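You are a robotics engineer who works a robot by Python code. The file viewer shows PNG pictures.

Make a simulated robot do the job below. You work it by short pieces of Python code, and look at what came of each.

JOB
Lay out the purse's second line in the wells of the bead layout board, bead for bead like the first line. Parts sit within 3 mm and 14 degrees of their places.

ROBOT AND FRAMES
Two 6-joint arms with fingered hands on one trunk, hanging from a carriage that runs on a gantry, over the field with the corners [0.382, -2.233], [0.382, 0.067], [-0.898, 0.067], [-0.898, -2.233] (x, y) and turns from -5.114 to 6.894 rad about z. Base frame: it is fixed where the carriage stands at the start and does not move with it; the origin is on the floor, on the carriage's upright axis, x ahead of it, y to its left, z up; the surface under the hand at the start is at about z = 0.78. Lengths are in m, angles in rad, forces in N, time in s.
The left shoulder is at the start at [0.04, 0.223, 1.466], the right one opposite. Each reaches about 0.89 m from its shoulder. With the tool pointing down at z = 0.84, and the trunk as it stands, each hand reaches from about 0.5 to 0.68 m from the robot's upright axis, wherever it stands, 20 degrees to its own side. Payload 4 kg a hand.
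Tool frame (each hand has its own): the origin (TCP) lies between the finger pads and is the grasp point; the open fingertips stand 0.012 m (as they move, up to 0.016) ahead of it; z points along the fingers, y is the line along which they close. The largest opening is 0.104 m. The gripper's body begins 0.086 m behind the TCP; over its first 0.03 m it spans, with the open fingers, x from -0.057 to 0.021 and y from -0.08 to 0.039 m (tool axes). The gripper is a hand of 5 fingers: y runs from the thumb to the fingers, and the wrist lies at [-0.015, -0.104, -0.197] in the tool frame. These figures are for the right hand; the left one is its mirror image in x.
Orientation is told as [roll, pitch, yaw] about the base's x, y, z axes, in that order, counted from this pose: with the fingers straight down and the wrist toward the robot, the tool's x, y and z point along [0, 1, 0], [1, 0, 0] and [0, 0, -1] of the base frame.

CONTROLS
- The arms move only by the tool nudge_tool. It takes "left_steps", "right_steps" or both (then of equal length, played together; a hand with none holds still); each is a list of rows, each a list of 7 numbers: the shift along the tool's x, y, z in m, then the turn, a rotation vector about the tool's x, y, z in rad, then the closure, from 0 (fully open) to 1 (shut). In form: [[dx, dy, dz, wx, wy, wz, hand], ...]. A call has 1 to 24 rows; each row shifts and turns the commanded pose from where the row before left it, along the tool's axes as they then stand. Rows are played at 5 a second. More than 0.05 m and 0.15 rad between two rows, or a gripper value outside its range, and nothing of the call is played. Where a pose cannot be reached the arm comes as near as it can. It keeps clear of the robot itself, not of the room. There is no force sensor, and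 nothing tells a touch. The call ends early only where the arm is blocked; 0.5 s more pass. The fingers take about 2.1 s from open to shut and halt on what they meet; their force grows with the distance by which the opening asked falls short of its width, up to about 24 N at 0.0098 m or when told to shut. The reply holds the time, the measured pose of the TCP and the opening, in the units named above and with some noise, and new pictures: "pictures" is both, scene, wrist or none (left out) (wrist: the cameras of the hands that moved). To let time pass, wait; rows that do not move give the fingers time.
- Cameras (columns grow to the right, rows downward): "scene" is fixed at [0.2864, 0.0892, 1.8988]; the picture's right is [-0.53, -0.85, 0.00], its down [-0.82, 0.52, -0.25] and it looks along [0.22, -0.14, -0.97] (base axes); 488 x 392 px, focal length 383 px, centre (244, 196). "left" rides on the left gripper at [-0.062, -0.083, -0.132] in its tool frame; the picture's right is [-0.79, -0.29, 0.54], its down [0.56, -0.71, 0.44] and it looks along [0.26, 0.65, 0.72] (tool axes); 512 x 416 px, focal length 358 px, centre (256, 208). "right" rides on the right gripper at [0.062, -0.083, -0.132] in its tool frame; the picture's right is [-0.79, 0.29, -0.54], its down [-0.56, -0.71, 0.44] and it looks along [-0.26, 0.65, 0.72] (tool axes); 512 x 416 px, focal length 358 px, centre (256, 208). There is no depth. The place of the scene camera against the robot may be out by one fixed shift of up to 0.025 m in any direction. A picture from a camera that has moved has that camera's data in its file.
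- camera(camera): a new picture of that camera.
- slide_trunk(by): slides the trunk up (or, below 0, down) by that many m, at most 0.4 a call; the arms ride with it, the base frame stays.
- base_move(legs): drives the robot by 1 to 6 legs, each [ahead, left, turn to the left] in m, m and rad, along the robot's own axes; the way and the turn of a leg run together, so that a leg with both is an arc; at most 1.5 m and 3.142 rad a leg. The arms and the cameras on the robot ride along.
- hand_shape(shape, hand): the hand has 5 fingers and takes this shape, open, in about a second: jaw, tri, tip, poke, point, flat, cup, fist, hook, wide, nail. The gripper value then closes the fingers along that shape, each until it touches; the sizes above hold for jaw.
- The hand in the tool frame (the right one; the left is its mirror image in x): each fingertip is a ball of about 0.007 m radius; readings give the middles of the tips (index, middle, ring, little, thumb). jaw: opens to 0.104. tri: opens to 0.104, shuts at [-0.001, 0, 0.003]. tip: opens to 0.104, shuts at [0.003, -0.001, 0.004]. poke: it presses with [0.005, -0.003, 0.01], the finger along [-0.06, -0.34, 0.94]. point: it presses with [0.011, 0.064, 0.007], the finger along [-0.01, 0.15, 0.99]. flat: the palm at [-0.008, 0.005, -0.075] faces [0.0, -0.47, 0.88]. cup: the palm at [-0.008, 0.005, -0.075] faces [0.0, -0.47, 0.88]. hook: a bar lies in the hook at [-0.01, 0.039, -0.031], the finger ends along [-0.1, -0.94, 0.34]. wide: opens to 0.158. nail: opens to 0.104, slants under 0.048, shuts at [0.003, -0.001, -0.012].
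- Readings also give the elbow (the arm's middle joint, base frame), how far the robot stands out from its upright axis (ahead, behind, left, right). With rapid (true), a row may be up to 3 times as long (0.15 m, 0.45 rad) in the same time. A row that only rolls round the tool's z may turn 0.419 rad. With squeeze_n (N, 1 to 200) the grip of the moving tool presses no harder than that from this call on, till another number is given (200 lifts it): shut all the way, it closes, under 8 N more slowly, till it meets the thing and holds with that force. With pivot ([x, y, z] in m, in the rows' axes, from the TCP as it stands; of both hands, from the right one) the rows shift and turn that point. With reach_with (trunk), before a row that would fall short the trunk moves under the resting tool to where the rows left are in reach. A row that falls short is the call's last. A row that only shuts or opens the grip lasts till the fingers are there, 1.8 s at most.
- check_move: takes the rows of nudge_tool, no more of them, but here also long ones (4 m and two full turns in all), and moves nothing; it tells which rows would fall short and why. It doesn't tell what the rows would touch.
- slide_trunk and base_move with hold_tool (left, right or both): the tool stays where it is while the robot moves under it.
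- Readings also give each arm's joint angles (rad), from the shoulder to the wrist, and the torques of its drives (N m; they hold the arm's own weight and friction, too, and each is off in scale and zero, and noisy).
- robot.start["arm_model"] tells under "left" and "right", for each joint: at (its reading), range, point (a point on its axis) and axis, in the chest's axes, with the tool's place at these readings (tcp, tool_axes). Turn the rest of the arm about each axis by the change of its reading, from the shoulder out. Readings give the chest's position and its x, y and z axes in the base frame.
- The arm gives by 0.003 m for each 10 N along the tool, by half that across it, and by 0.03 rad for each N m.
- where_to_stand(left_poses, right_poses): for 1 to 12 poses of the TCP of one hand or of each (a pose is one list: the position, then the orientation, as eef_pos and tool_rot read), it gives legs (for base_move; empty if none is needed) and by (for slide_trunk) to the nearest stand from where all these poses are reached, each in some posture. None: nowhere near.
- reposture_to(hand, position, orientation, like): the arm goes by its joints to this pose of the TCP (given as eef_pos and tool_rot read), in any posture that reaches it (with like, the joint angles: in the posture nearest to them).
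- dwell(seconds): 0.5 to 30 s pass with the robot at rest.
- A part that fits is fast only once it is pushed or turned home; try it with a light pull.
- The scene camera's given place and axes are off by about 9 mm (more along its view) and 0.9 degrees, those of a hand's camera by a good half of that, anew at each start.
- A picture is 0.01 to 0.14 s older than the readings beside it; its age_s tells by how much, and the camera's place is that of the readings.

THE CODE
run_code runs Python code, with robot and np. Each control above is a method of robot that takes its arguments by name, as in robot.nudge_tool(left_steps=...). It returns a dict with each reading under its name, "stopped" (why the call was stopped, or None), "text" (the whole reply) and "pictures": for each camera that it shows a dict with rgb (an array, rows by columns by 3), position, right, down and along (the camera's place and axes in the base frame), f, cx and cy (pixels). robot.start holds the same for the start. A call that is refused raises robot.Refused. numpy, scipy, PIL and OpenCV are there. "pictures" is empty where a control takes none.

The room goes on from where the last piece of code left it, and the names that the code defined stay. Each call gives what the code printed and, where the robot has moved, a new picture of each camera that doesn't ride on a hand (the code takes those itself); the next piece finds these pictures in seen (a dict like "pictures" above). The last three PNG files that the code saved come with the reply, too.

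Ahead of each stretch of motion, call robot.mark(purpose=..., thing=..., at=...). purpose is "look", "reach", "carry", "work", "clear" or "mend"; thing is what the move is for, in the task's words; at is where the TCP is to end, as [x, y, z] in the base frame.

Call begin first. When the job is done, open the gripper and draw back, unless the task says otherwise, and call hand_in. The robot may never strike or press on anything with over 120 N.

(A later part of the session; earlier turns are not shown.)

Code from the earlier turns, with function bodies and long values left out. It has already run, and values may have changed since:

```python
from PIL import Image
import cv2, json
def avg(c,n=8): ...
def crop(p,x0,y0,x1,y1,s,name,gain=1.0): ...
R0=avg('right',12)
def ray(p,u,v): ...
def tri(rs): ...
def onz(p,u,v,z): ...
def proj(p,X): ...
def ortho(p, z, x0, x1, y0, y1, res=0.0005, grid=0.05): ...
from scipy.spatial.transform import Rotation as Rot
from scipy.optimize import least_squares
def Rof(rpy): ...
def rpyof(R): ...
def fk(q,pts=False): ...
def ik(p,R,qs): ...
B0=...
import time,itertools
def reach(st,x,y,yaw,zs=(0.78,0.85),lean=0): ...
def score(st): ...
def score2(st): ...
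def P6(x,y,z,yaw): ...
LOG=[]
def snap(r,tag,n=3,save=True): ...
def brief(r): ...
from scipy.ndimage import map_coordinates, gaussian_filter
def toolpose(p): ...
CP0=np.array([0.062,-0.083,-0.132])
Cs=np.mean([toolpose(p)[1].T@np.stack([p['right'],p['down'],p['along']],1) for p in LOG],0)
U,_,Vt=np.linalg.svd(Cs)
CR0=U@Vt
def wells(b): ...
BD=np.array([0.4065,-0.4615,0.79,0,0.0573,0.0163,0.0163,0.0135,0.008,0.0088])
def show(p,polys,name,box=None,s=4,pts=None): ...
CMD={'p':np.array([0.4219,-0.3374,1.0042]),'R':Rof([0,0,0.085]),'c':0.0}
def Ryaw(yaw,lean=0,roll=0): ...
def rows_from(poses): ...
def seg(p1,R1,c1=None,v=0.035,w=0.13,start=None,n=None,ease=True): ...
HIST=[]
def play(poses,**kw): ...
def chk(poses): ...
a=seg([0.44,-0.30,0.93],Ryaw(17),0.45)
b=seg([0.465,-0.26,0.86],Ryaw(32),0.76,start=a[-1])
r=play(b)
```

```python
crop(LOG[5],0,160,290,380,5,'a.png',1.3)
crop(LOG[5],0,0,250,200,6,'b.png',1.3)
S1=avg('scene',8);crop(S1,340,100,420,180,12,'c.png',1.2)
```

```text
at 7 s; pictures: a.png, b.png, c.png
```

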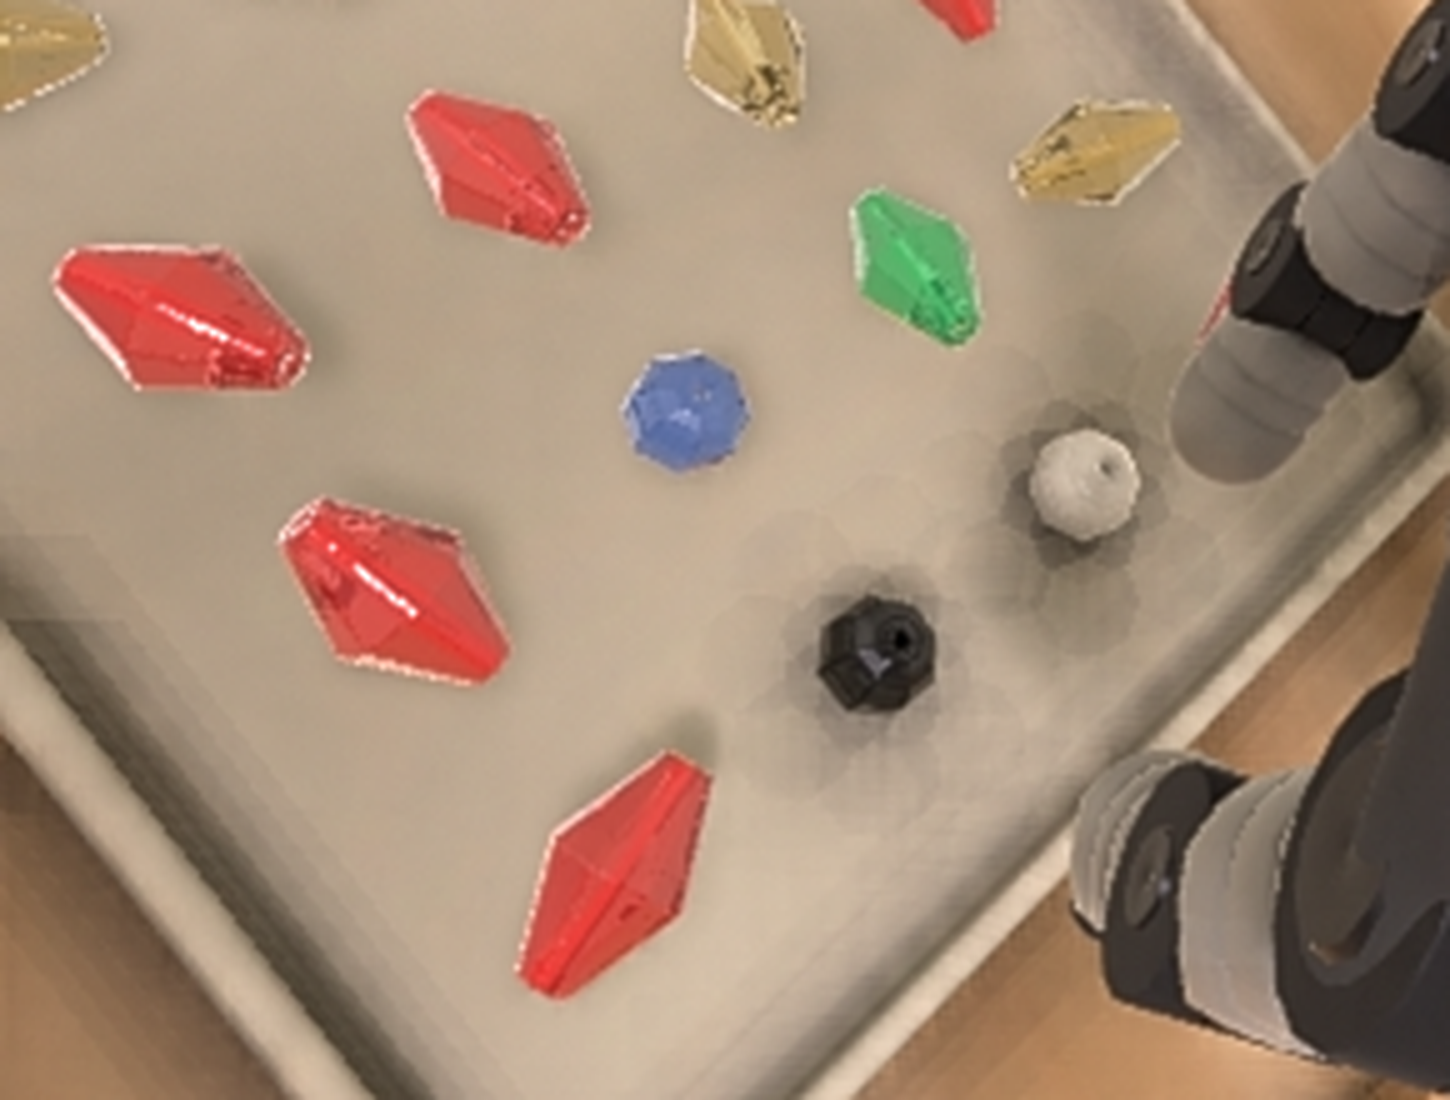

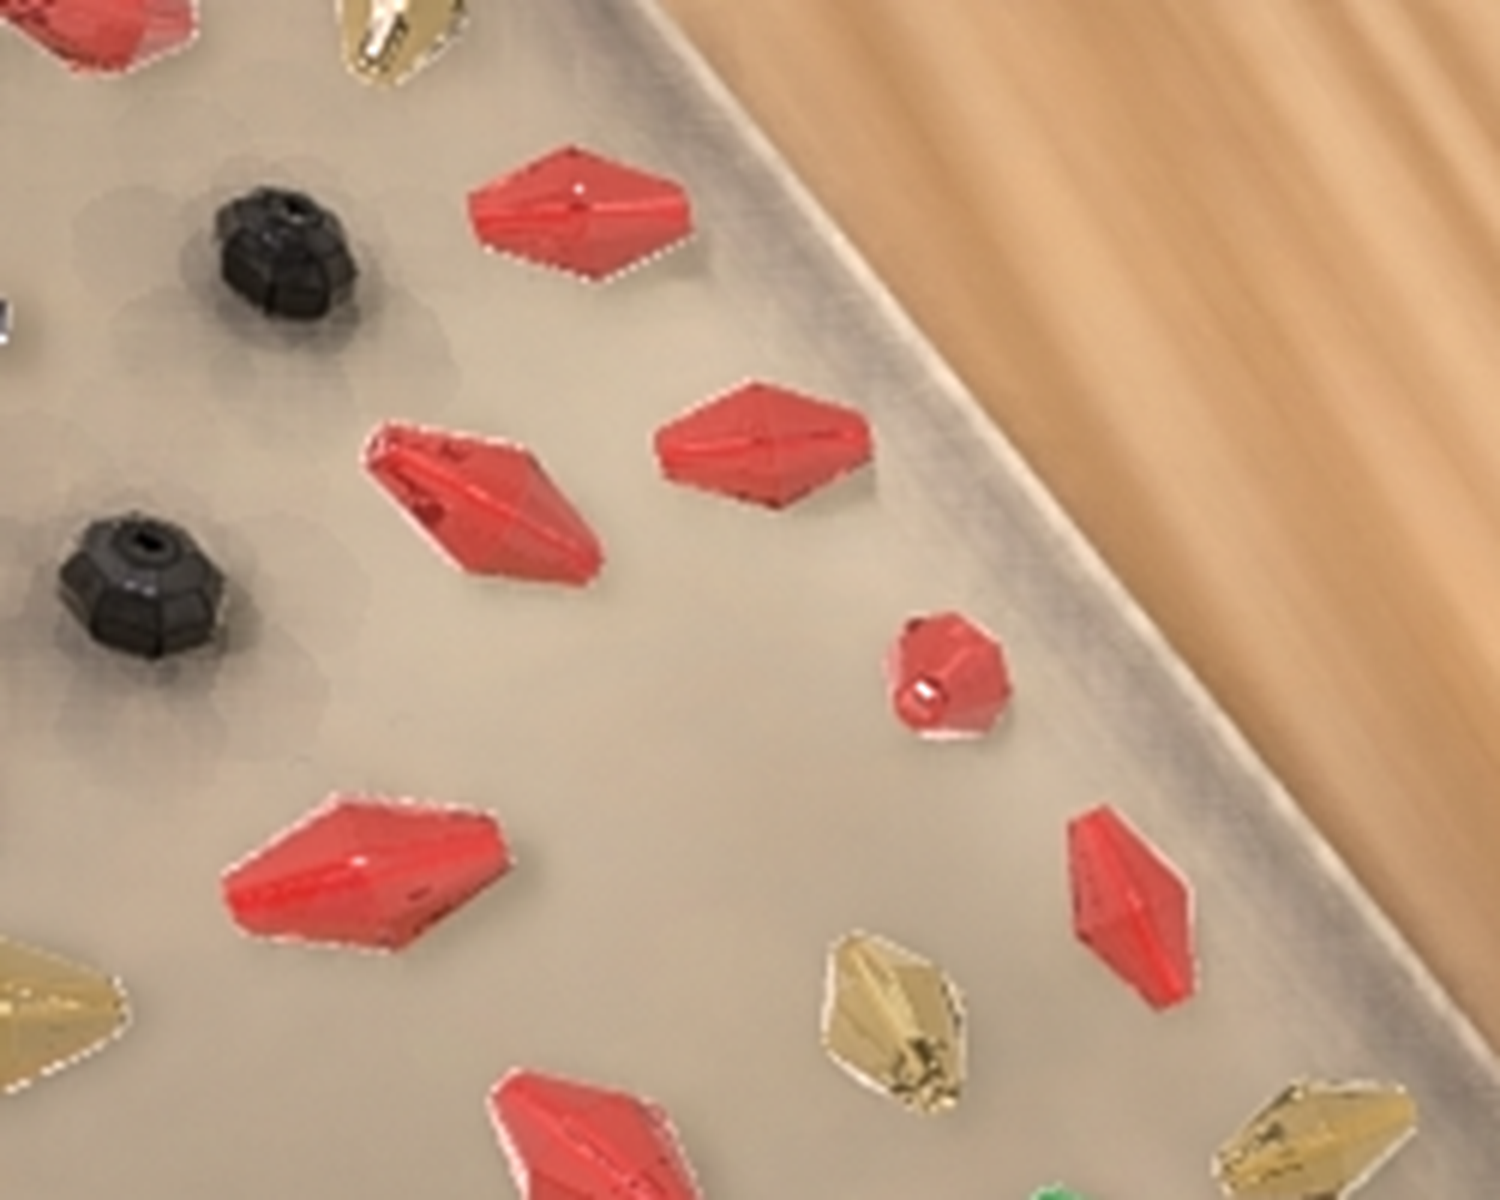

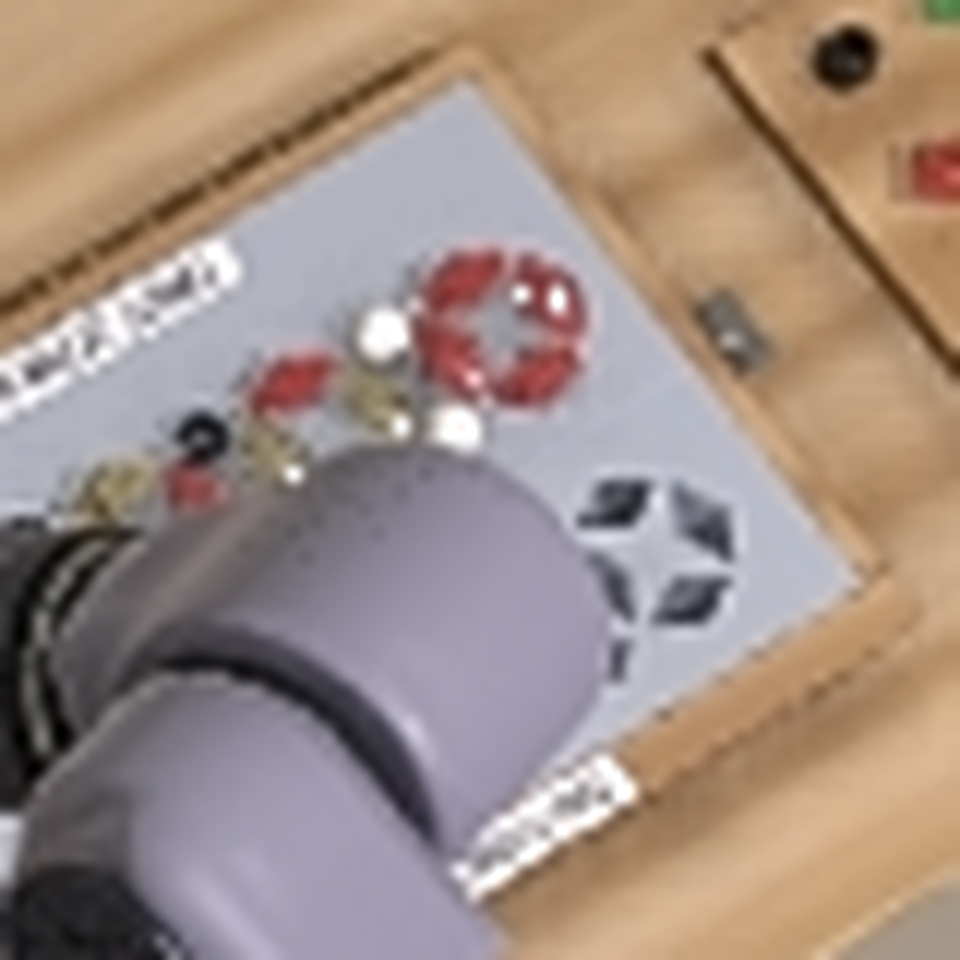

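```python
for p in LOG:
    t,R=toolpose(p);Rc=np.stack([p['right'],p['down'],p['along']],1)@CR0.T
    print(p['tag'],'eef',t,'camTCP',p['position']-Rc@CP0,'rot eef',rpyof(R),'rot cam',rpyof(Rc),p['r'].get('cmd',[None])[0])
NA=24;ANG=np.arange(NA)*2*np.pi/NA;DIRS=np.stack([np.cos(ANG),np.sin(ANG)],1)
def segbead(p,uv,kind,rad,dbg=None):
    H,W=p['rgb'].shape[:2];R_=int(rad*1.5+4);u,v=int(uv[0]),int(uv[1])
    if not(2<u<W-2 and 2<v<H-2):return None
    x0,y0,x1,y1=max(0,u-R_),max(0,v-R_),min(W,u+R_),min(H,v+R_)
    pa=cv2.resize(p['rgb'][y0:y1,x0:x1].astype(np.float32),None,fx=4,fy=4,interpolation=cv2.INTER_CUBIC).clip(1,255)
    r,g,b=pa[...,0],pa[...,1],pa[...,2];s=r+g+b
    if kind=='R': m=(r-g)/(r+g)>0.17
    elif kind=='G':
        sc=((r+g)/2-b)/s*3;bg=np.median(sc);m=(sc>bg+0.12)&((r-g)/(r+g)<0.15)
    elif kind=='B': m=(b-r)/(b+r)>0.04
    elif kind=='V': m=(g-r)/(g+r)>0.08
    elif kind=='K': m=s/3<0.42*np.median(s/3)
    else: return None
    m=cv2.morphologyEx(m.astype(np.uint8),cv2.MORPH_CLOSE,np.ones((5,5),np.uint8))
    m=cv2.morphologyEx(m,cv2.MORPH_OPEN,np.ones((3,3),np.uint8))
    n,lab,st,cen=cv2.connectedComponentsWithStats(m)
    c=(np.array(uv)-[x0,y0])*4;best=None
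    for i in range(1,n):
        d=np.linalg.norm(cen[i]-c)
        if st[i,4]>(rad*4)**2*0.3 and d<rad*4*0.9 and(best is None or d<best[0]):best=(d,i)
    if best is None:return None
    x,y,w,h,_=st[best[1]]
    if x==0 or y==0 or x+w==m.shape[1] or y+h==m.shape[0]:return None
    ys,xs=np.nonzero(lab==best[1]);P=np.stack([xs+.5,ys+.5],1)/4+[x0,y0]
    hull=cv2.convexHull(P.astype(np.float32))[:,0]
    return hull
def circ(n=16): a=np.arange(n)*2*np.pi/n;return np.cos(a),np.sin(a)
CC,SS=circ()
def axis_of(a,t): return np.array([np.cos(a)*np.cos(t),np.sin(a)*np.cos(t),np.sin(t)])
def bicone(c,a,t,sh):
    L,rq,re=sh;d=axis_of(a,t);e1=np.array([-np.sin(a),np.cos(a),0]);e2=np.cross(d,e1);ring=np.outer(CC,e1)+np.outer(SS,e2)
    return np.asarray(c)+np.vstack([ring*rq,ring*re+L*d,ring*re-L*d])
i_=np.arange(120)+.5;SPH=np.stack([np.sqrt(1-(1-2*i_/120)**2)*np.cos(i_*2.39996),np.sqrt(1-(1-2*i_/120)**2)*np.sin(i_*2.39996),1-2*i_/120],1)
def hull2(uv): return cv2.convexHull(np.asarray(uv,np.float32))[:,0]
BE={k:[x-0.007,y+0.003,0.775,np.radians(a),0.0] for k,(x,y,a) in B0.items() if a is not None}
for k,(x,y) in {'K1':(0.491,-0.061),'K2':(0.448,-0.03),'K3':(0.458,-0.103),'K4':(0.481,-0.249),'W1':(0.519,-0.244),'W2':(0.416,-0.072),'B1':(0.453,-0.067),'B2':(0.476,-0.213)}.items():BE[k]=[x-0.007,y+0.003,0.775]
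BE['V1']=[0.507,-0.204,0.775,np.radians(90),0];BE['V2']=[0.404,-0.033,0.775,np.radians(20),0]
BE={k:np.array(v,float) for k,v in BE.items()}
for i in (3,4,5):
    p=LOG[i];hs=[];pts=[]
    for k,b in BE.items():
        uv=proj(p,b[:3]);pts.append(uv);rad=p['f']*(0.0135 if len(b)>3 else 0.009)/((b[:3]-p['position'])@p['along'])
        h=segbead(p,uv,k[0],rad)
        if h is not None:hs.append(h)
    show(p,hs,f'v{i}.png',(0,0,300,400),3,pts)
```

```text
start eef [ 0.3719 -0.3705  1.109 ] camTCP [ 0.3726 -0.3732  1.1098] rot eef [0.001 0.    0.001] rot cam [ 0.0011 -0.0001 -0.0005] None
tip eef [ 0.3719 -0.3705  1.109 ] camTCP [ 0.3726 -0.3733  1.1099] rot eef [0.001 0.    0.001] rot cam [ 0.0008 -0.0003 -0.0007] None
base eef [ 0.4214 -0.3384  1.1097] camTCP [ 0.4208 -0.3389  1.1103] rot eef [0.    0.    0.085] rot cam [-0.0008  0.0006  0.0869] None
trunk eef [ 0.4222 -0.3367  1.0046] camTCP [ 0.423  -0.3375  1.0034] rot eef [0.    0.    0.085] rot cam [ 0.0009 -0.0003  0.0863] None
a1 eef [ 0.4411 -0.3007  0.9297] camTCP [ 0.4404 -0.3023  0.9309] rot eef [-0.001 -0.002  0.299] rot cam [-0.0027 -0.0012  0.2997] [ 0.44 -0.3   0.93]
a2 eef [ 0.4646 -0.2605  0.8617] camTCP [ 0.4645 -0.2624  0.8621] rot eef [-0.003  0.003  0.56 ] rot cam [-0.0003  0.0022  0.5616] [ 0.465 -0.26   0.86 ]
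at 7 s; pictures: v3.png, v4.png, v5.png
```

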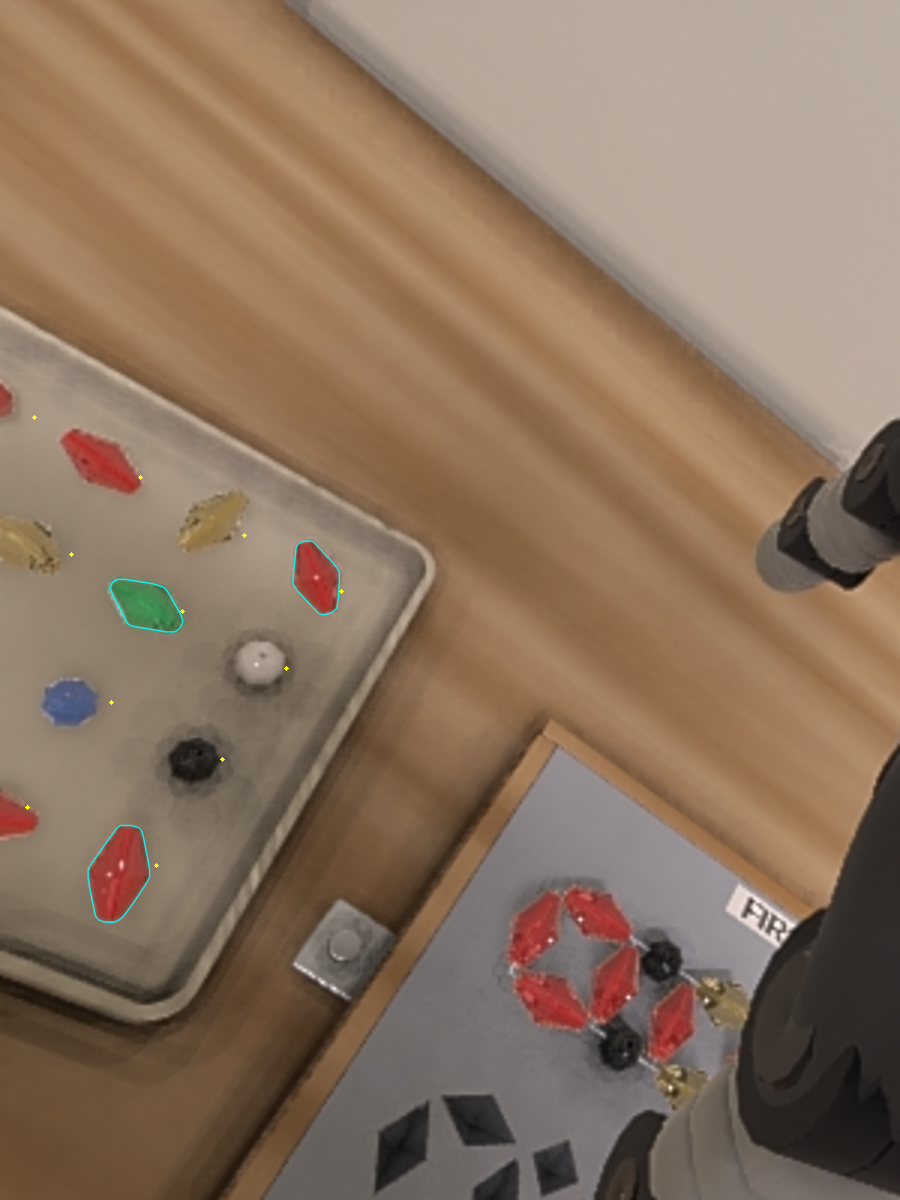

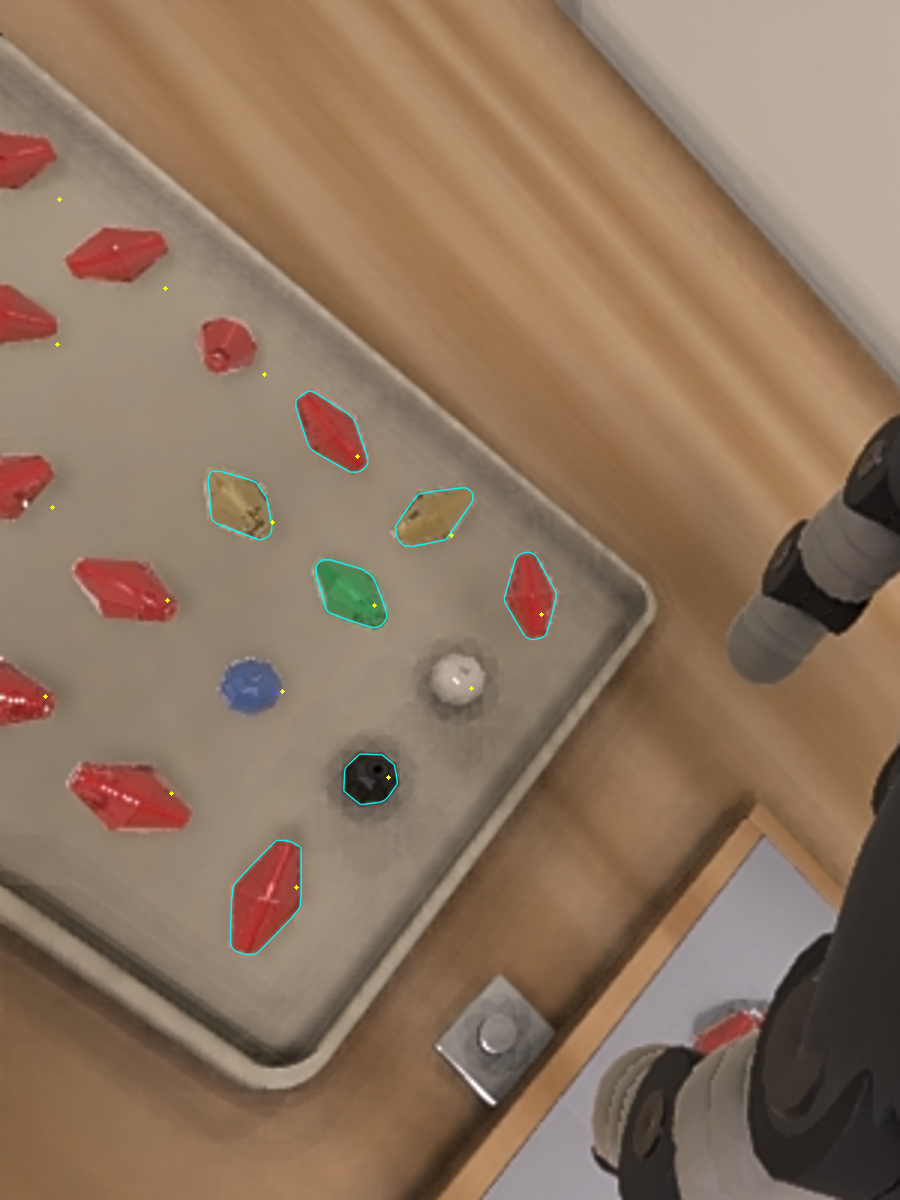

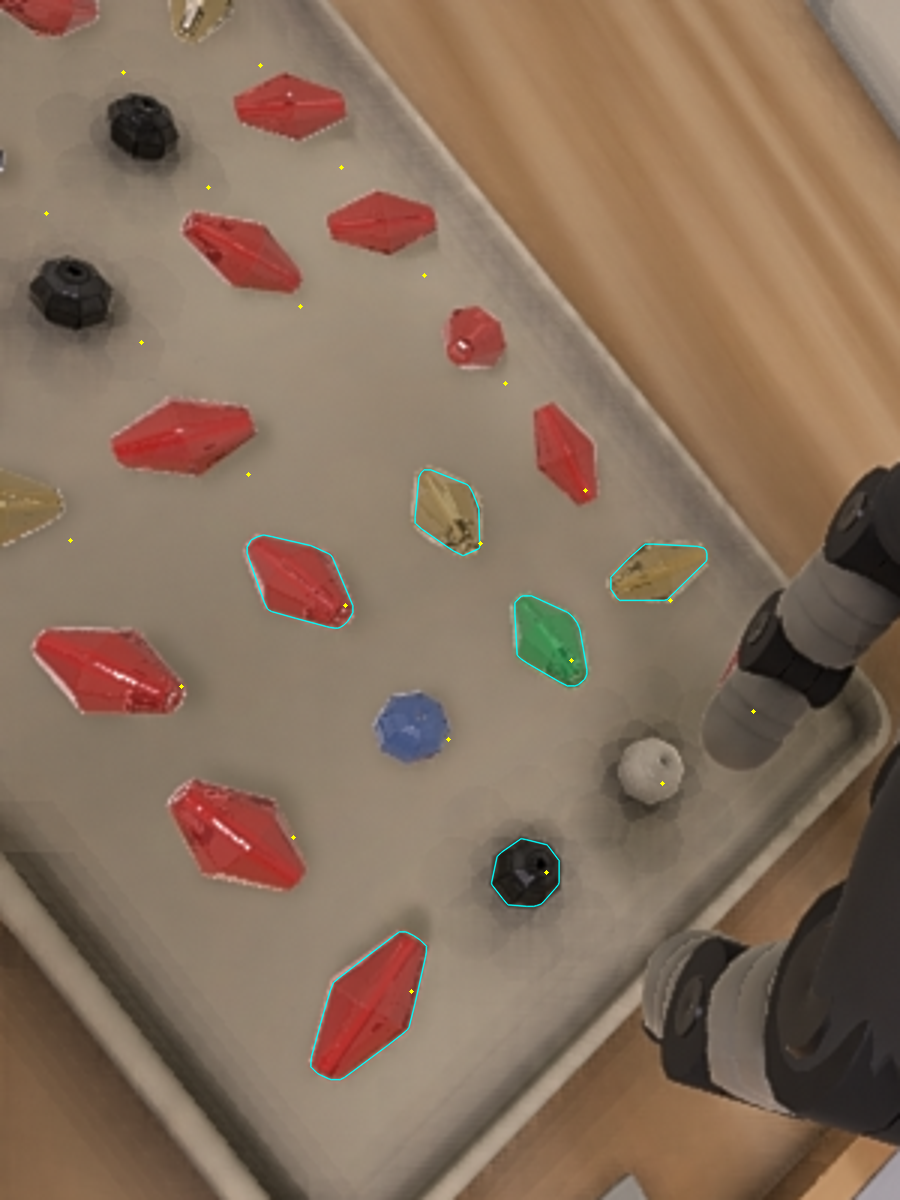

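```python
from scipy.sparse import lil_matrix
for k in BE: BE[k][:3]+=np.array([-0.001,0.008,0.005])
def meanpose(p):
    t,R=toolpose(p);Rc=np.stack([p['right'],p['down'],p['along']],1)@CR0.T;tc=p['position']-Rc@CP0
    T=[t,tc];Rs=[R,Rc];w=[1,0.7]
    if 'cmd' in p['r'] and not p.get('nocmd'): T.append(p['r']['cmd'][0]+CB);Rs.append(p['r']['cmd'][1]);w.append(1.5)
    return np.average(T,0,w),Rot.from_matrix(Rs).mean(w).as_matrix()
CB=np.array([0.0002,-0.0005,0.0005])
MT=np.zeros(6)
def camof(t,R,mt,d=np.zeros(6)):
    R=Rot.from_rotvec(d[3:]).as_matrix()@R;t=t+d[:3]
    C=R@Rot.from_rotvec(mt[3:]).as_matrix()@CR0
    return {'position':t+R@(CP0+mt[:3]),'right':C[:,0],'down':C[:,1],'along':C[:,2],'f':357.8,'cx':256.,'cy':208.}
def cam(p):
    c=camof(*meanpose(p),MT,p.get('d',np.zeros(6)));c['rgb']=p['rgb'];return c
def welledges(p,c,skip=(),rng=3.0):
    g=p['rgb'].mean(2);rgb=p['rgb'];out=[];H,W=g.shape;ts=np.arange(-rng,rng+.01,0.25)
    for k,Q in wells(BD).items():
        if k in skip:continue
        uv=proj(c,Q);cen=uv.mean(0)
        for e in range(4):
            a,b=uv[e],uv[(e+1)%4];d=(b-a)/np.linalg.norm(b-a);n=np.array([d[1],-d[0]])
            if n@(a-cen)<0:n=-n
            for s in (0.3,0.5,0.7):
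                q=a+(b-a)*s
                if not(5<q[0]<W-5 and 5<q[1]<H-5):continue
                P_=q+np.outer(ts,n)-0.5
                pr=np.stack([map_coordinates(rgb[...,j],[P_[:,1],P_[:,0]],order=1) for j in range(3)],1)
                gr=np.gradient(gaussian_filter(pr.mean(1),2));i=np.argmax(gr)
                if i<3 or i>len(ts)-4:continue
                o,inn=pr[min(i+7,len(ts)-1)],pr[max(i-7,0)]
                if o.mean()<1.35*inn.mean() or o.mean()<60 or o[2]<0.985*o[0] or inn[2]<0.95*inn[0]:continue
                y0,y1,y2=gr[i-1:i+2];t=ts[i]+0.25*0.5*(y0-y2)/(y0-2*y1+y2)
                out.append((k,e,q+n*t))
    return out
def observe(p,beads=True,wl=True,skipw=(),only=None):
    c=cam(p);p['ob']={};p['we']=[]
    if beads:
      for k,b in BE.items():
        if k in GONE or (only and k not in only):continue
        z=(b[:3]-c['position'])@c['along']
        if z<0.05:continue
        h=segbead(p,proj(c,b[:3]),k[0],c['f']*(0.0135 if len(b)>3 else 0.0095)/z)
        if h is not None:p['ob'][k]=(h@DIRS.T).max(0);p.setdefault('h',{})[k]=h
    if wl:p['we']=welledges(p,c,skipw)
GONE=set()
SH=np.array([0.0125,0.0066,0.0023]);RR=0.007
def shape(k,b,sh,rr): return bicone(b[:3],b[3],b[4],sh) if len(b)>3 else b[:3]+SPH*rr
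def tipedge(p,c0=None):
    # outline of the index tip's end
    t,R=np.zeros(3),np.eye(3);c=camof(t,R,MT);X=np.array(p['r']['right_fingertips'][0]);uv=proj(c,X);rad=c['f']*0.007/((X-c['position'])@c['along'])
    out=[];ts=np.arange(-7,7.01,0.25)
    for a in np.radians(np.arange(50,215,10)):
        n=np.array([np.cos(a),np.sin(a)]);P_=uv+np.outer(rad+ts,n)-0.5
        pr=np.stack([map_coordinates(p['rgb'][...,j],[P_[:,1],P_[:,0]],order=1) for j in range(3)],1)
        gr=np.linalg.norm(np.gradient(gaussian_filter(pr,(2,0)),axis=0),axis=1);i=np.argmax(gr)
        if 2<i<len(ts)-3 and gr[i]>1.5:out.append(P_[i]+0.5)
    return np.array(out),uv,rad
ims=[]
for p in LOG[0:6]:
    e,uv,rad=tipedge(p);p['tip']=e
    ims.append(show(p,[uv+rad*np.stack(circ(32),1)],None,(int(uv[0])-30,int(uv[1])-30,int(uv[0])+30,int(uv[1])+30),8,e))
Image.fromarray(np.vstack([np.hstack(ims[:3]),np.hstack(ims[3:])])).save('a.png')
for p in LOG:
    observe(p);print(p['tag'],list(p['ob']),len(p['we']))
```

```text
start ['G2', 'R5', 'R12', 'K4', 'B2', 'V1'] 3
tip ['G2', 'R5', 'R12', 'K4', 'B2', 'V1'] 5
base ['R4', 'G2', 'R5', 'V1'] 0
trunk ['R4', 'G2', 'R5', 'K4', 'B2', 'V1'] 0
a1 ['R3', 'R4', 'G2', 'R5', 'G3', 'R9', 'R11', 'R12', 'K4', 'B2', 'V1'] 0
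a2 ['R3', 'R4', 'G2', 'G3', 'R9', 'R11', 'K4', 'B2', 'V1'] 0
at 7 s; pictures: a.png
```

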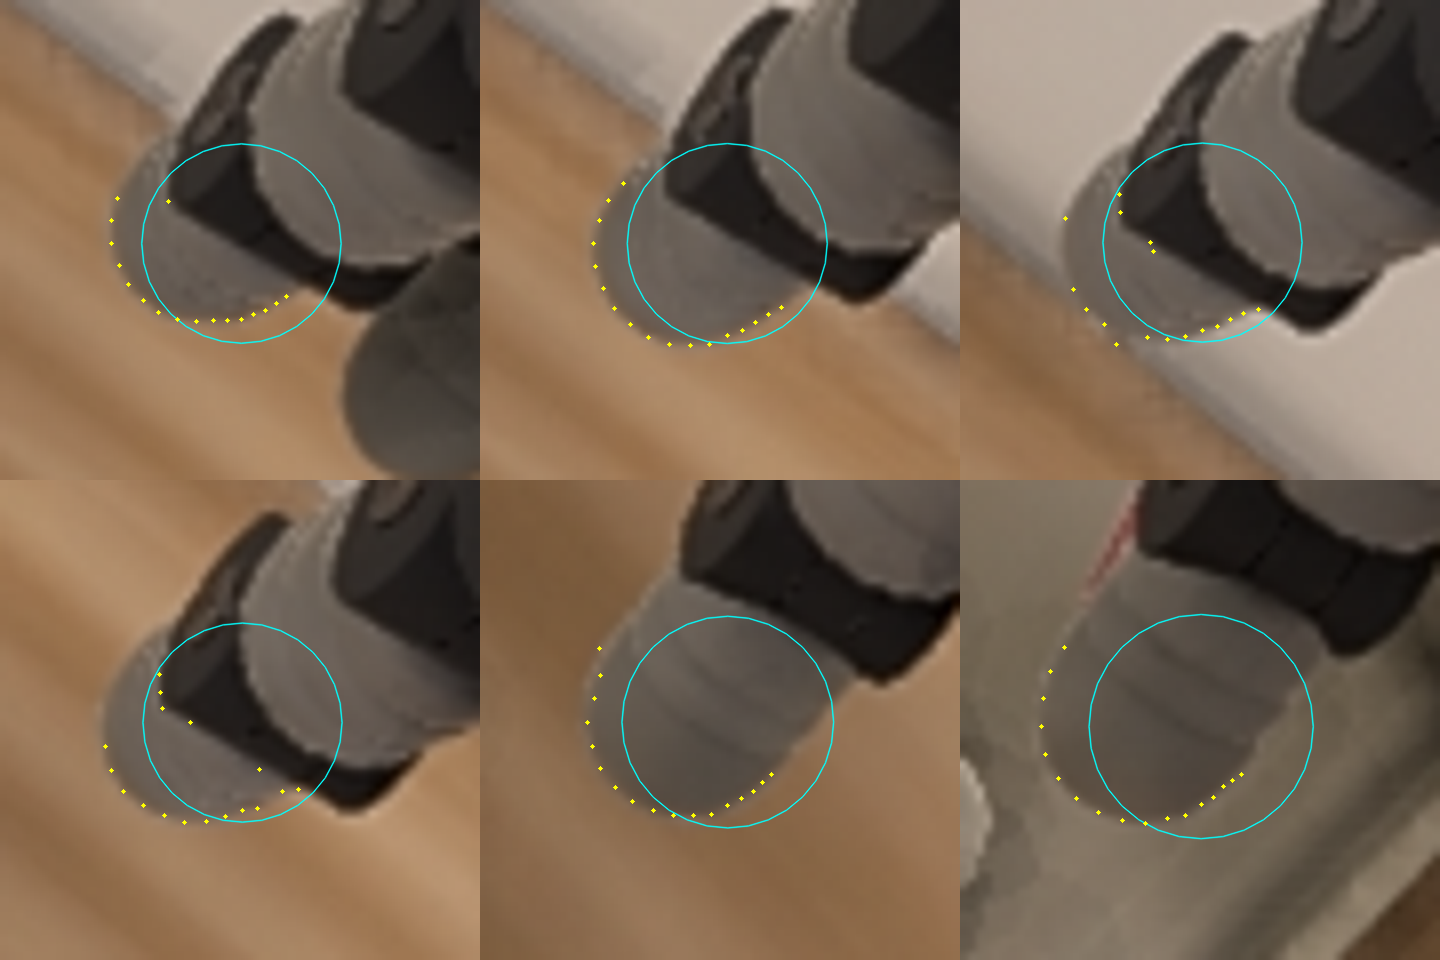

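```python
print(LOG[0]['rgb'][340,85],LOG[0]['rgb'][331,104],LOG[3]['rgb'][370,120],LOG[3]['rgb'][382,135])
def welledges(p,c,skip=(),rng=3.0):
    rgb=p['rgb'];out=[];H,W=rgb.shape[:2];ts=np.arange(-rng,rng+.01,0.25)
    for k,Q in wells(BD).items():
        if k in skip:continue
        uv=proj(c,Q);cen=uv.mean(0)
        for e in range(4):
            a,b=uv[e],uv[(e+1)%4];d=(b-a)/np.linalg.norm(b-a);n=np.array([d[1],-d[0]])
            if n@(a-cen)<0:n=-n
            for s in (0.3,0.5,0.7):
                q=a+(b-a)*s
                if not(5<q[0]<W-5 and 5<q[1]<H-5):continue
                P_=q+np.outer(ts,n)-0.5
                pr=np.stack([map_coordinates(rgb[...,j],[P_[:,1],P_[:,0]],order=1) for j in range(3)],1)
                gr=np.gradient(gaussian_filter(pr.mean(1),2));i=np.argmax(gr)
                if i<3 or i>len(ts)-4:continue
                o,inn=pr[min(i+7,len(ts)-1)],pr[max(i-7,0)]
                if o.mean()<1.3*inn.mean() or o.mean()<50 or o[2]<0.915*o[0] or inn[2]<0.9*inn[0]:continue
                y0,y1,y2=gr[i-1:i+2];t=ts[i]+0.25*0.5*(y0-y2)/(y0-2*y1+y2)
                out.append((k,e,q+n*t))
    return out
seed={'R1':(290,106),'R2':(382,222),'R3':(474,338),'R4':(565,453),'G2':(658,572),'K1':(143,127),'R7':(242,252),'G3':(447,511),'V1':(550,640),'W1':(651,771),'K3':(72,292),'R8':(184,437),'R9':(300,581),'B2':(412,726),'K4':(526,872),'R10':(110,670),'R11':(236,835),'R12':(368,1005),'G1':(200,5),'R6':(50,0),'G4':(-10,505)}
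c=cam(LOG[5]);old={k:BE[k].copy() for k in BE}
for k,uv in seed.items(): BE[k][:3]=onz(c,uv[0]/3,uv[1]/3,0.78)
A=np.array([[*old[k][:2],1] for k in seed]);T=np.linalg.lstsq(A,np.array([BE[k][:2] for k in seed]),rcond=None)[0]
for k in BE:
    if k not in seed:BE[k][:2]=np.r_[old[k][:2],1]@T
for p in LOG:
    observe(p);print(p['tag'],list(p['ob']),len(p['we']))
def BA(views,verbose=True,sp=0.0006,sr=0.0018,nfev=30):
    global MT,BD,SH,RR,ZB,ZR,TR
    ks=[k for k in BE if any(k in p['ob'] for p in views)];off={};x=[*MT,*BD,*SH,RR,ZB,ZR,TR]
    for k in ks: off[k]=len(x);x+=list(BE[k])
    v0=len(x)
    for p in views:x+=list(p.get('d',np.zeros(6)))
    x=np.array(x);MP=[meanpose(p) for p in views];deps=[];X0=x.copy()
    def f(x,rec=False):
        mt,bd,sh,rr,zb,zr,tr=x[:6],x[6:16],x[16:19],x[19],x[20],x[21],x[22];out=[];WQ=wells(bd)
        def add(r,cols):
            out.append(np.atleast_1d(r))
            if rec:deps.append((len(out[-1]),list(cols)))
        add(mt/np.array([.004]*3+[.007]*3),range(6));add((tr-0.007)/0.0003,[22])
        add((bd-X0[6:16])/0.05,range(6,16));add((x[16:22]-X0[16:22])/0.02,range(16,22))
        SHP={}
        for k in ks:
            b=x[off[k]:off[k]+len(BE[k])];SHP[k]=shape(k,b,sh,rr)
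            add((b[2]-(zb if len(b)>3 else zr))/0.0003,[off[k]+2,20,21])
            if len(b)>3 and k in TILT:add((b[4]-TILT[k])/0.03,[off[k]+4])
        for i,p in enumerate(views):
            d=x[v0+6*i:v0+6*i+6];vc=list(range(v0+6*i,v0+6*i+6));add(d/np.array([sp]*3+[sr]*3)*(1 if 'cmd' in p['r'] else 0.7),vc);c=camof(*MP[i],mt,d)
            for k,h in p['ob'].items():
                e=(proj(c,SHP[k])@DIRS.T).max(0)-h
                add(np.sign(e)*np.sqrt(2*(np.sqrt(1+(e/0.8)**2)-1))*0.6,vc+list(range(6))+[16,17,18,19]+list(range(off[k],off[k]+len(BE[k]))))
            if p['we']:
                UV={k:proj(c,WQ[k]) for k in {w[0] for w in p['we']}}
                a=np.array([UV[k][e] for k,e,q in p['we']]);b=np.array([UV[k][(e+1)%4] for k,e,q in p['we']]);q=np.array([w[2] for w in p['we']])
                dd=b-a;e=(dd[:,0]*(q-a)[:,1]-dd[:,1]*(q-a)[:,0])/np.linalg.norm(dd,axis=1)
                add(np.sign(e)*np.sqrt(np.log(1+(e/0.4)**2))*0.8,vc+list(range(16)))
            if p.get('tip') is not None and len(p['tip'])>5:
                c0=camof(np.zeros(3),np.eye(3),mt);X=np.array(p['r']['right_fingertips'][0])-c0['position'];D=np.array([ray(c0,*u)[1] for u in p['tip']])
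                e=(np.linalg.norm(np.cross(D,X),axis=1)-tr)/0.0005
                add(np.sign(e)*np.sqrt(np.log(1+e**2))*0.45,list(range(6))+[22])
        return np.concatenate(out)
    r0=f(x,True);S=lil_matrix((len(r0),len(x)),dtype=int);i=0
    for n,cols in deps:S[i:i+n,cols]=1;i+=n
    from scipy.optimize._numdiff import approx_derivative,group_columns
    S=S.tocsc();G=group_columns(S)
    s=least_squares(f,x,jac=lambda x:approx_derivative(f,x,method='2-point',abs_step=1e-6,sparsity=(S,G)).toarray(),x_scale='jac',max_nfev=nfev);x=s.x
    sd=np.sqrt(np.diag(np.linalg.pinv(s.jac.T@s.jac)))
    MT,BD,SH,RR,ZB,ZR,TR=x[:6],x[6:16],x[16:19],x[19],x[20],x[21],x[22]
    for k in ks:BE[k]=x[off[k]:off[k]+len(BE[k])].copy()
    for i,p in enumerate(views):p['d']=x[v0+6*i:v0+6*i+6].copy()
    if verbose:
        print('cost',s.cost,len(r0),'nfev',s.nfev);print('MT',MT*1000,sd[:6]*1000);print('BD',BD,sd[6:16]*1000);print('SH',SH,RR,'ZB',ZB,ZR,sd[20]*1000,'TR',TR)
    return s
ZB=ZR=0.78;TR=0.007;TILT={}
for p in LOG[:4]:p['tip']=None
t=time.time();V=[LOG[i] for i in (0,2,3,4,5)];BA(V)
for p in V:observe(p)
BA(V);print(time.time()-t)
for k,b in BE.items():print(k,b[:3],np.degrees(b[3:]).round(1),sum(k in p['ob'] for p in V))
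for p in V:print(p['d']*1000)
p=LOG[5];show(p,[hull2(proj(cam(p),shape(k,b,SH,RR))) for k,b in BE.items()],'a.png',(0,0,300,400),3)
p=LOG[0];show(p,[proj(cam(p),Q) for Q in wells(BD).values()],'b.png',(40,240,300,416),4,[w[2] for w in p['we']]);
```

```text
[103.5833  99.0833  95.    ] [32.4167 31.3333 32.9167] [105.6667 101.      97.3333] [28.     27.     26.6667]
start ['G2', 'R5', 'R12', 'K4', 'B2', 'V1'] 174
tip ['G2', 'R5', 'R12', 'K4', 'B2', 'V1'] 176
base ['R4', 'G2', 'R5', 'R12', 'K4', 'B2', 'V1'] 66
trunk ['R4', 'G2', 'R5', 'R12', 'K4', 'B2', 'V1'] 53
a1 ['R2', 'R3', 'R4', 'G2', 'R5', 'G3', 'R9', 'R11', 'R12', 'K4', 'B2', 'V1'] 0
a2 ['R1', 'R2', 'R3', 'R4', 'G2', 'R7', 'G3', 'R8', 'R9', 'R10', 'R11', 'R12', 'K1', 'K3', 'K4', 'B2', 'V1'] 0
cost 116.07939508362456 1574 nfev 30
MT [-3.5557  1.3649  0.4951 -1.5924  2.8388  1.5325] [1.34   1.6792 2.1351 3.566  3.8754 5.9082]
BD [ 0.4062 -0.4594  0.7985  0.0059  0.056   0.016   0.016   0.0134  0.0078  0.0085] [2.4316 1.5012 4.1407 6.2325 0.4406 0.1372 0.1393 0.2433 0.1378 0.1161]
SH [0.0127 0.0079 0.0027] 0.006597107368840044 ZB 0.792856420020651 0.7923533326911391 2.939015593445461 TR 0.0069295453953285005
cost 115.62960463885967 1569 nfev 30
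MT [-3.3731  1.0328  0.1365 -1.7533  2.2459  1.2097] [1.3416 1.676  2.1295 3.5629 3.8761 5.905 ]
BD [ 0.406  -0.4594  0.799   0.0068  0.056   0.016   0.016   0.0134  0.0078  0.0085] [2.4302 1.5048 4.1388 6.2355 0.4417 0.1379 0.1399 0.2631 0.1507 0.1159]
SH [0.0127 0.0079 0.0027] 0.006589714057616594 ZB 0.7935457257805183 0.7931373573331204 2.9306977020706717 TR 0.00692867320243992
4.288713216781616
G1 [ 0.5056 -0.0023  0.78  ] [40.  0.] 0
R1 [ 0.5083 -0.0511  0.7935] [-6.5 11.6] 1
R2 [ 0.5145 -0.0874  0.7935] [-7.6 11.8] 2
R3 [ 0.5205 -0.1236  0.7935] [ 33.2 -21.1] 2
R4 [ 0.5265 -0.1601  0.7935] [104.9  27.9] 4
G2 [ 0.533  -0.1964  0.7936] [-1.7 10.9] 5
R5 [ 0.539  -0.2326  0.7935] [57.6 11.6] 4
R6 [ 0.4693 -0.0051  0.78  ] [20.  0.] 0
R7 [ 0.477  -0.094   0.7935] [-23.4 -24.3] 1
G3 [ 0.4892 -0.1664  0.7935] [  74.4 -204. ] 2
R8 [ 0.4456 -0.1366  0.7935] [0.6 5.8] 1
R9 [ 0.4518 -0.1725  0.7935] [-80.4  21.9] 2
G4 [ 0.4096 -0.1339  0.78  ] [-5.  0.] 0
R10 [ 0.4143 -0.1788  0.7935] [-62.   22.4] 1
R11 [ 0.4203 -0.215   0.7936] [-72.5  16.3] 2
R12 [ 0.4265 -0.2516  0.7935] [30.6 26.5] 5
K1 [ 0.4704 -0.0581  0.7932] [] 1
K2 [ 0.4283 -0.0115  0.78  ] [] 0
K3 [ 0.4394 -0.1009  0.7931] [] 1
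K4 [ 0.4637 -0.2452  0.7931] [] 5
W1 [ 0.5075 -0.2362  0.78  ] [] 0
W2 [ 0.3953 -0.0564  0.78  ] [] 0
B1 [ 0.4343 -0.0504  0.78  ] [] 0
B2 [ 0.4578 -0.2088  0.7931] [] 5
V1 [ 0.4953 -0.2027  0.7936] [  22.8 -236. ] 5
V2 [ 0.3894 -0.0186  0.78  ] [20.  0.] 0
[ 0.1058 -0.1799  0.1286 -0.4304 -0.0832 -0.1226]
[ 0.2407  0.4209 -0.3635  0.9717 -0.5125 -0.3705]
[-0.0634 -0.7913  0.5032 -0.677  -0.4887 -0.5086]
[-0.3121  0.2329 -0.2125  0.1277  0.425   0.2635]
[0.2033 0.0676 0.0855 0.0809 0.0902 0.141 ]
at 7 s; pictures: a.png, b.png
```

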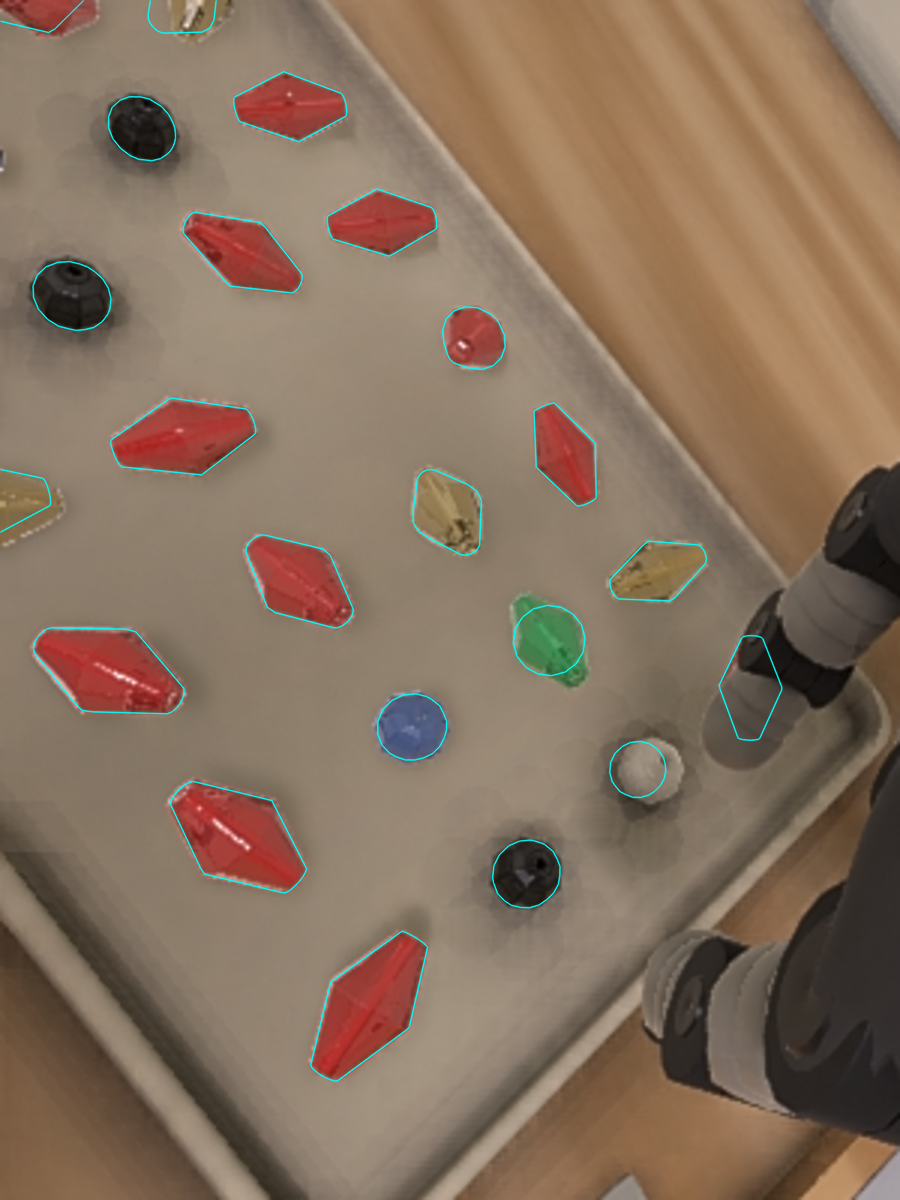

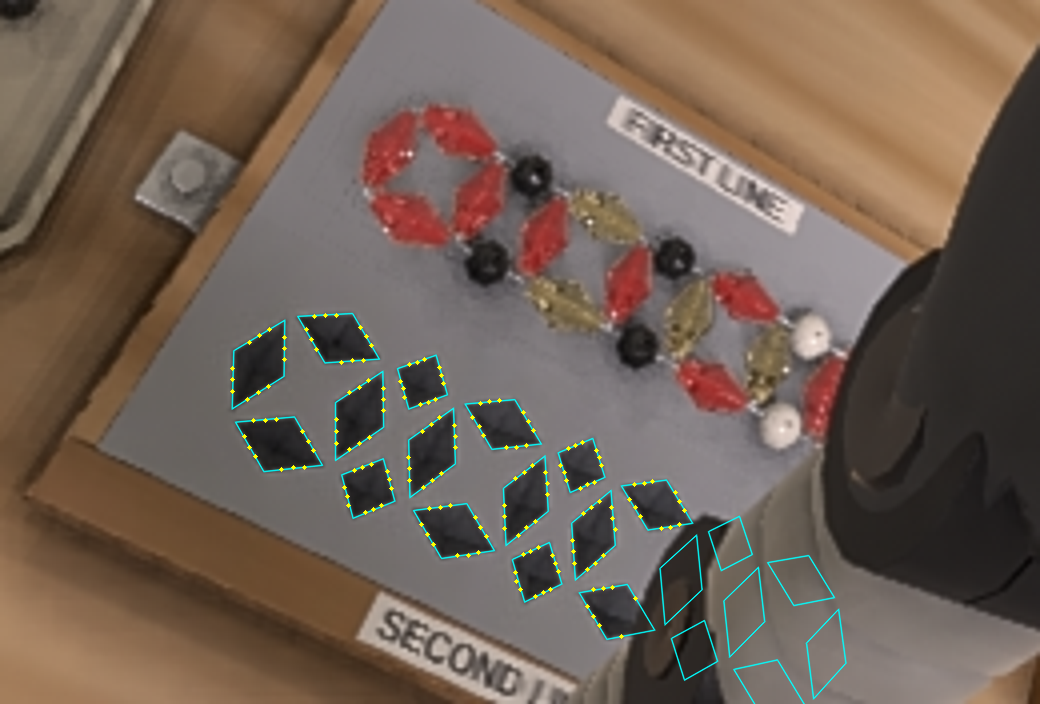

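```python
def ringN(N): a=(np.arange(N)+.5)*2*np.pi/N;return np.sin(a),-np.cos(a)
def fitone(k,views,sh,tilt,z,a0=None):
    cs=[(cam(p),p['ob'][k]) for p in views if k in p['ob']];best=[]
    if not cs:return None
    for sg in (1,-1):
        f=lambda x:np.concatenate([(proj(c,bicone([x[0],x[1],z],x[2],sg*tilt,sh))@DIRS.T).max(0)-h for c,h in cs])
        s=min((least_squares(f,[BE[k][0],BE[k][1],(BE[k][3] if a0 is None else a0)+da],x_scale=[.001,.001,.1]) for da in(-.3,.3)),key=lambda s:s.cost)
        best.append((s.cost,s.x,sg))
    best.sort(key=lambda b:b[0]);return best
BE['V1'][3:]=[np.radians(85),0];BE['G3'][3:]=[np.radians(80),0]
bic=[k for k in BE if len(BE[k])>3 and k in LOG[5]['ob']]
for N,sh in ((4,(0.0127,0.0095,0.003)),(6,(0.0125,0.008,0.0028)),(8,(0.0125,0.008,0.0028)),(16,(0.0125,0.0079,0.0027))):
    CC,SS=ringN(N);tl=np.arctan((sh[1]-sh[2])*np.cos(np.pi/N)/sh[0]);tot=0;o=[]
    for k in bic:
        b=fitone(k,[LOG[4],LOG[5]],sh,tl,0.7935);tot+=b[0][0];o.append((k,round(b[0][0],1),round(b[1][0],1),b[0][2],int(np.degrees(b[0][1][2]))))
    print(N,np.degrees(tl),tot,o)
```

```text
4 19.895445701297085 403.86256461963063 [('R1', np.float64(28.9), np.float64(90.4), 1, -14), ('R2', np.float64(49.1), np.float64(148.8), 1, -11), ('R3', np.float64(46.3), np.float64(398.9), -1, 47), ('R4', np.float64(35.7), np.float64(112.0), 1, 96), ('G2', np.float64(14.0), np.float64(165.8), 1, -3), ('R7', np.float64(24.7), np.float64(34.4), -1, -23), ('G3', np.float64(60.0), np.float64(284.7), -1, 74), ('R8', np.float64(24.9), np.float64(72.4), 1, -5), ('R9', np.float64(30.2), np.float64(97.6), 1, -79), ('R10', np.float64(18.1), np.float64(49.6), 1, -60), ('R11', np.float64(18.0), np.float64(19.1), -1, -61), ('R12', np.float64(3.1), np.float64(82.8), 1, 29), ('V1', np.float64(50.8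), np.float64(120.9), -1, 78)]
6 19.812396115663446 59.232499263834235 [('R1', np.float64(0.9), np.float64(79.9), 1, -14), ('R2', np.float64(1.0), np.float64(140.9), 1, -14), ('R3', np.float64(7.8), np.float64(351.3), -1, 34), ('R4', np.float64(1.4), np.float64(100.8), 1, 98), ('G2', np.float64(4.8), np.float64(198.1), 1, -3), ('R7', np.float64(1.5), np.float64(17.0), -1, -28), ('G3', np.float64(8.1), np.float64(189.2), -1, 74), ('R8', np.float64(4.6), np.float64(71.3), 1, -8), ('R9', np.float64(7.2), np.float64(62.8), 1, -79), ('R10', np.float64(4.5), np.float64(28.1), 1, -61), ('R11', np.float64(8.4), np.float64(11.6), -1, -59), ('R12', np.float64(3.7), np.float64(109.7), 1, 30), ('V1', np.float64(5.5), np.float64(60.9), -1, 79)]
8 21.02345943255911 34.62583054592704 [('R1', np.float64(0.4), np.float64(82.9), 1, -16), ('R2', np.float64(1.4), np.float64(146.8), 1, -15), ('R3', np.float64(4.5), np.float64(372.4), -1, 31), ('R4', np.float64(1.3), np.float64(107.7), 1, 100), ('G2', np.float64(6.5), np.float64(211.8), 1, -3), ('R7', np.float64(0.7), np.float64(19.1), -1, -26), ('G3', np.float64(9.4), np.float64(210.0), -1, 74), ('R8', np.float64(1.5), np.float64(78.8), 1, -8), ('R9', np.float64(0.7), np.float64(51.0), 1, -79), ('R10', np.float64(0.5), np.float64(22.3), 1, -61), ('R11', np.float64(1.5), np.float64(8.6), -1, -59), ('R12', np.float64(1.9), np.float64(115.7), 1, 29), ('V1', np.float64(4.3), np.float64(58.4), -1, 79)]
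16 22.19578747951469 36.497578527781634 [('R1', np.float64(0.9), np.float64(90.1), 1, -17), ('R2', np.float64(2.4), np.float64(162.3), 1, -16), ('R3', np.float64(5.2), np.float64(375.6), -1, 31), ('R4', np.float64(1.9), np.float64(122.8), 1, 100), ('G2', np.float64(6.5), np.float64(224.9), 1, -4), ('R7', np.float64(0.9), np.float64(24.5), -1, -25), ('G3', np.float64(7.4), np.float64(204.0), -1, 74), ('R8', np.float64(1.3), np.float64(90.0), 1, -9), ('R9', np.float64(1.3), np.float64(45.3), 1, -79), ('R10', np.float64(0.7), np.float64(19.2), 1, -61), ('R11', np.float64(2.2), np.float64(11.1), -1, -58), ('R12', np.float64(2.7), np.float64(138.3), 1, 30), ('V1', np.float64(3.2), np.float64(53.2), -1, 78)]
at 7 s; pictures: none, as the robot has not moved
```

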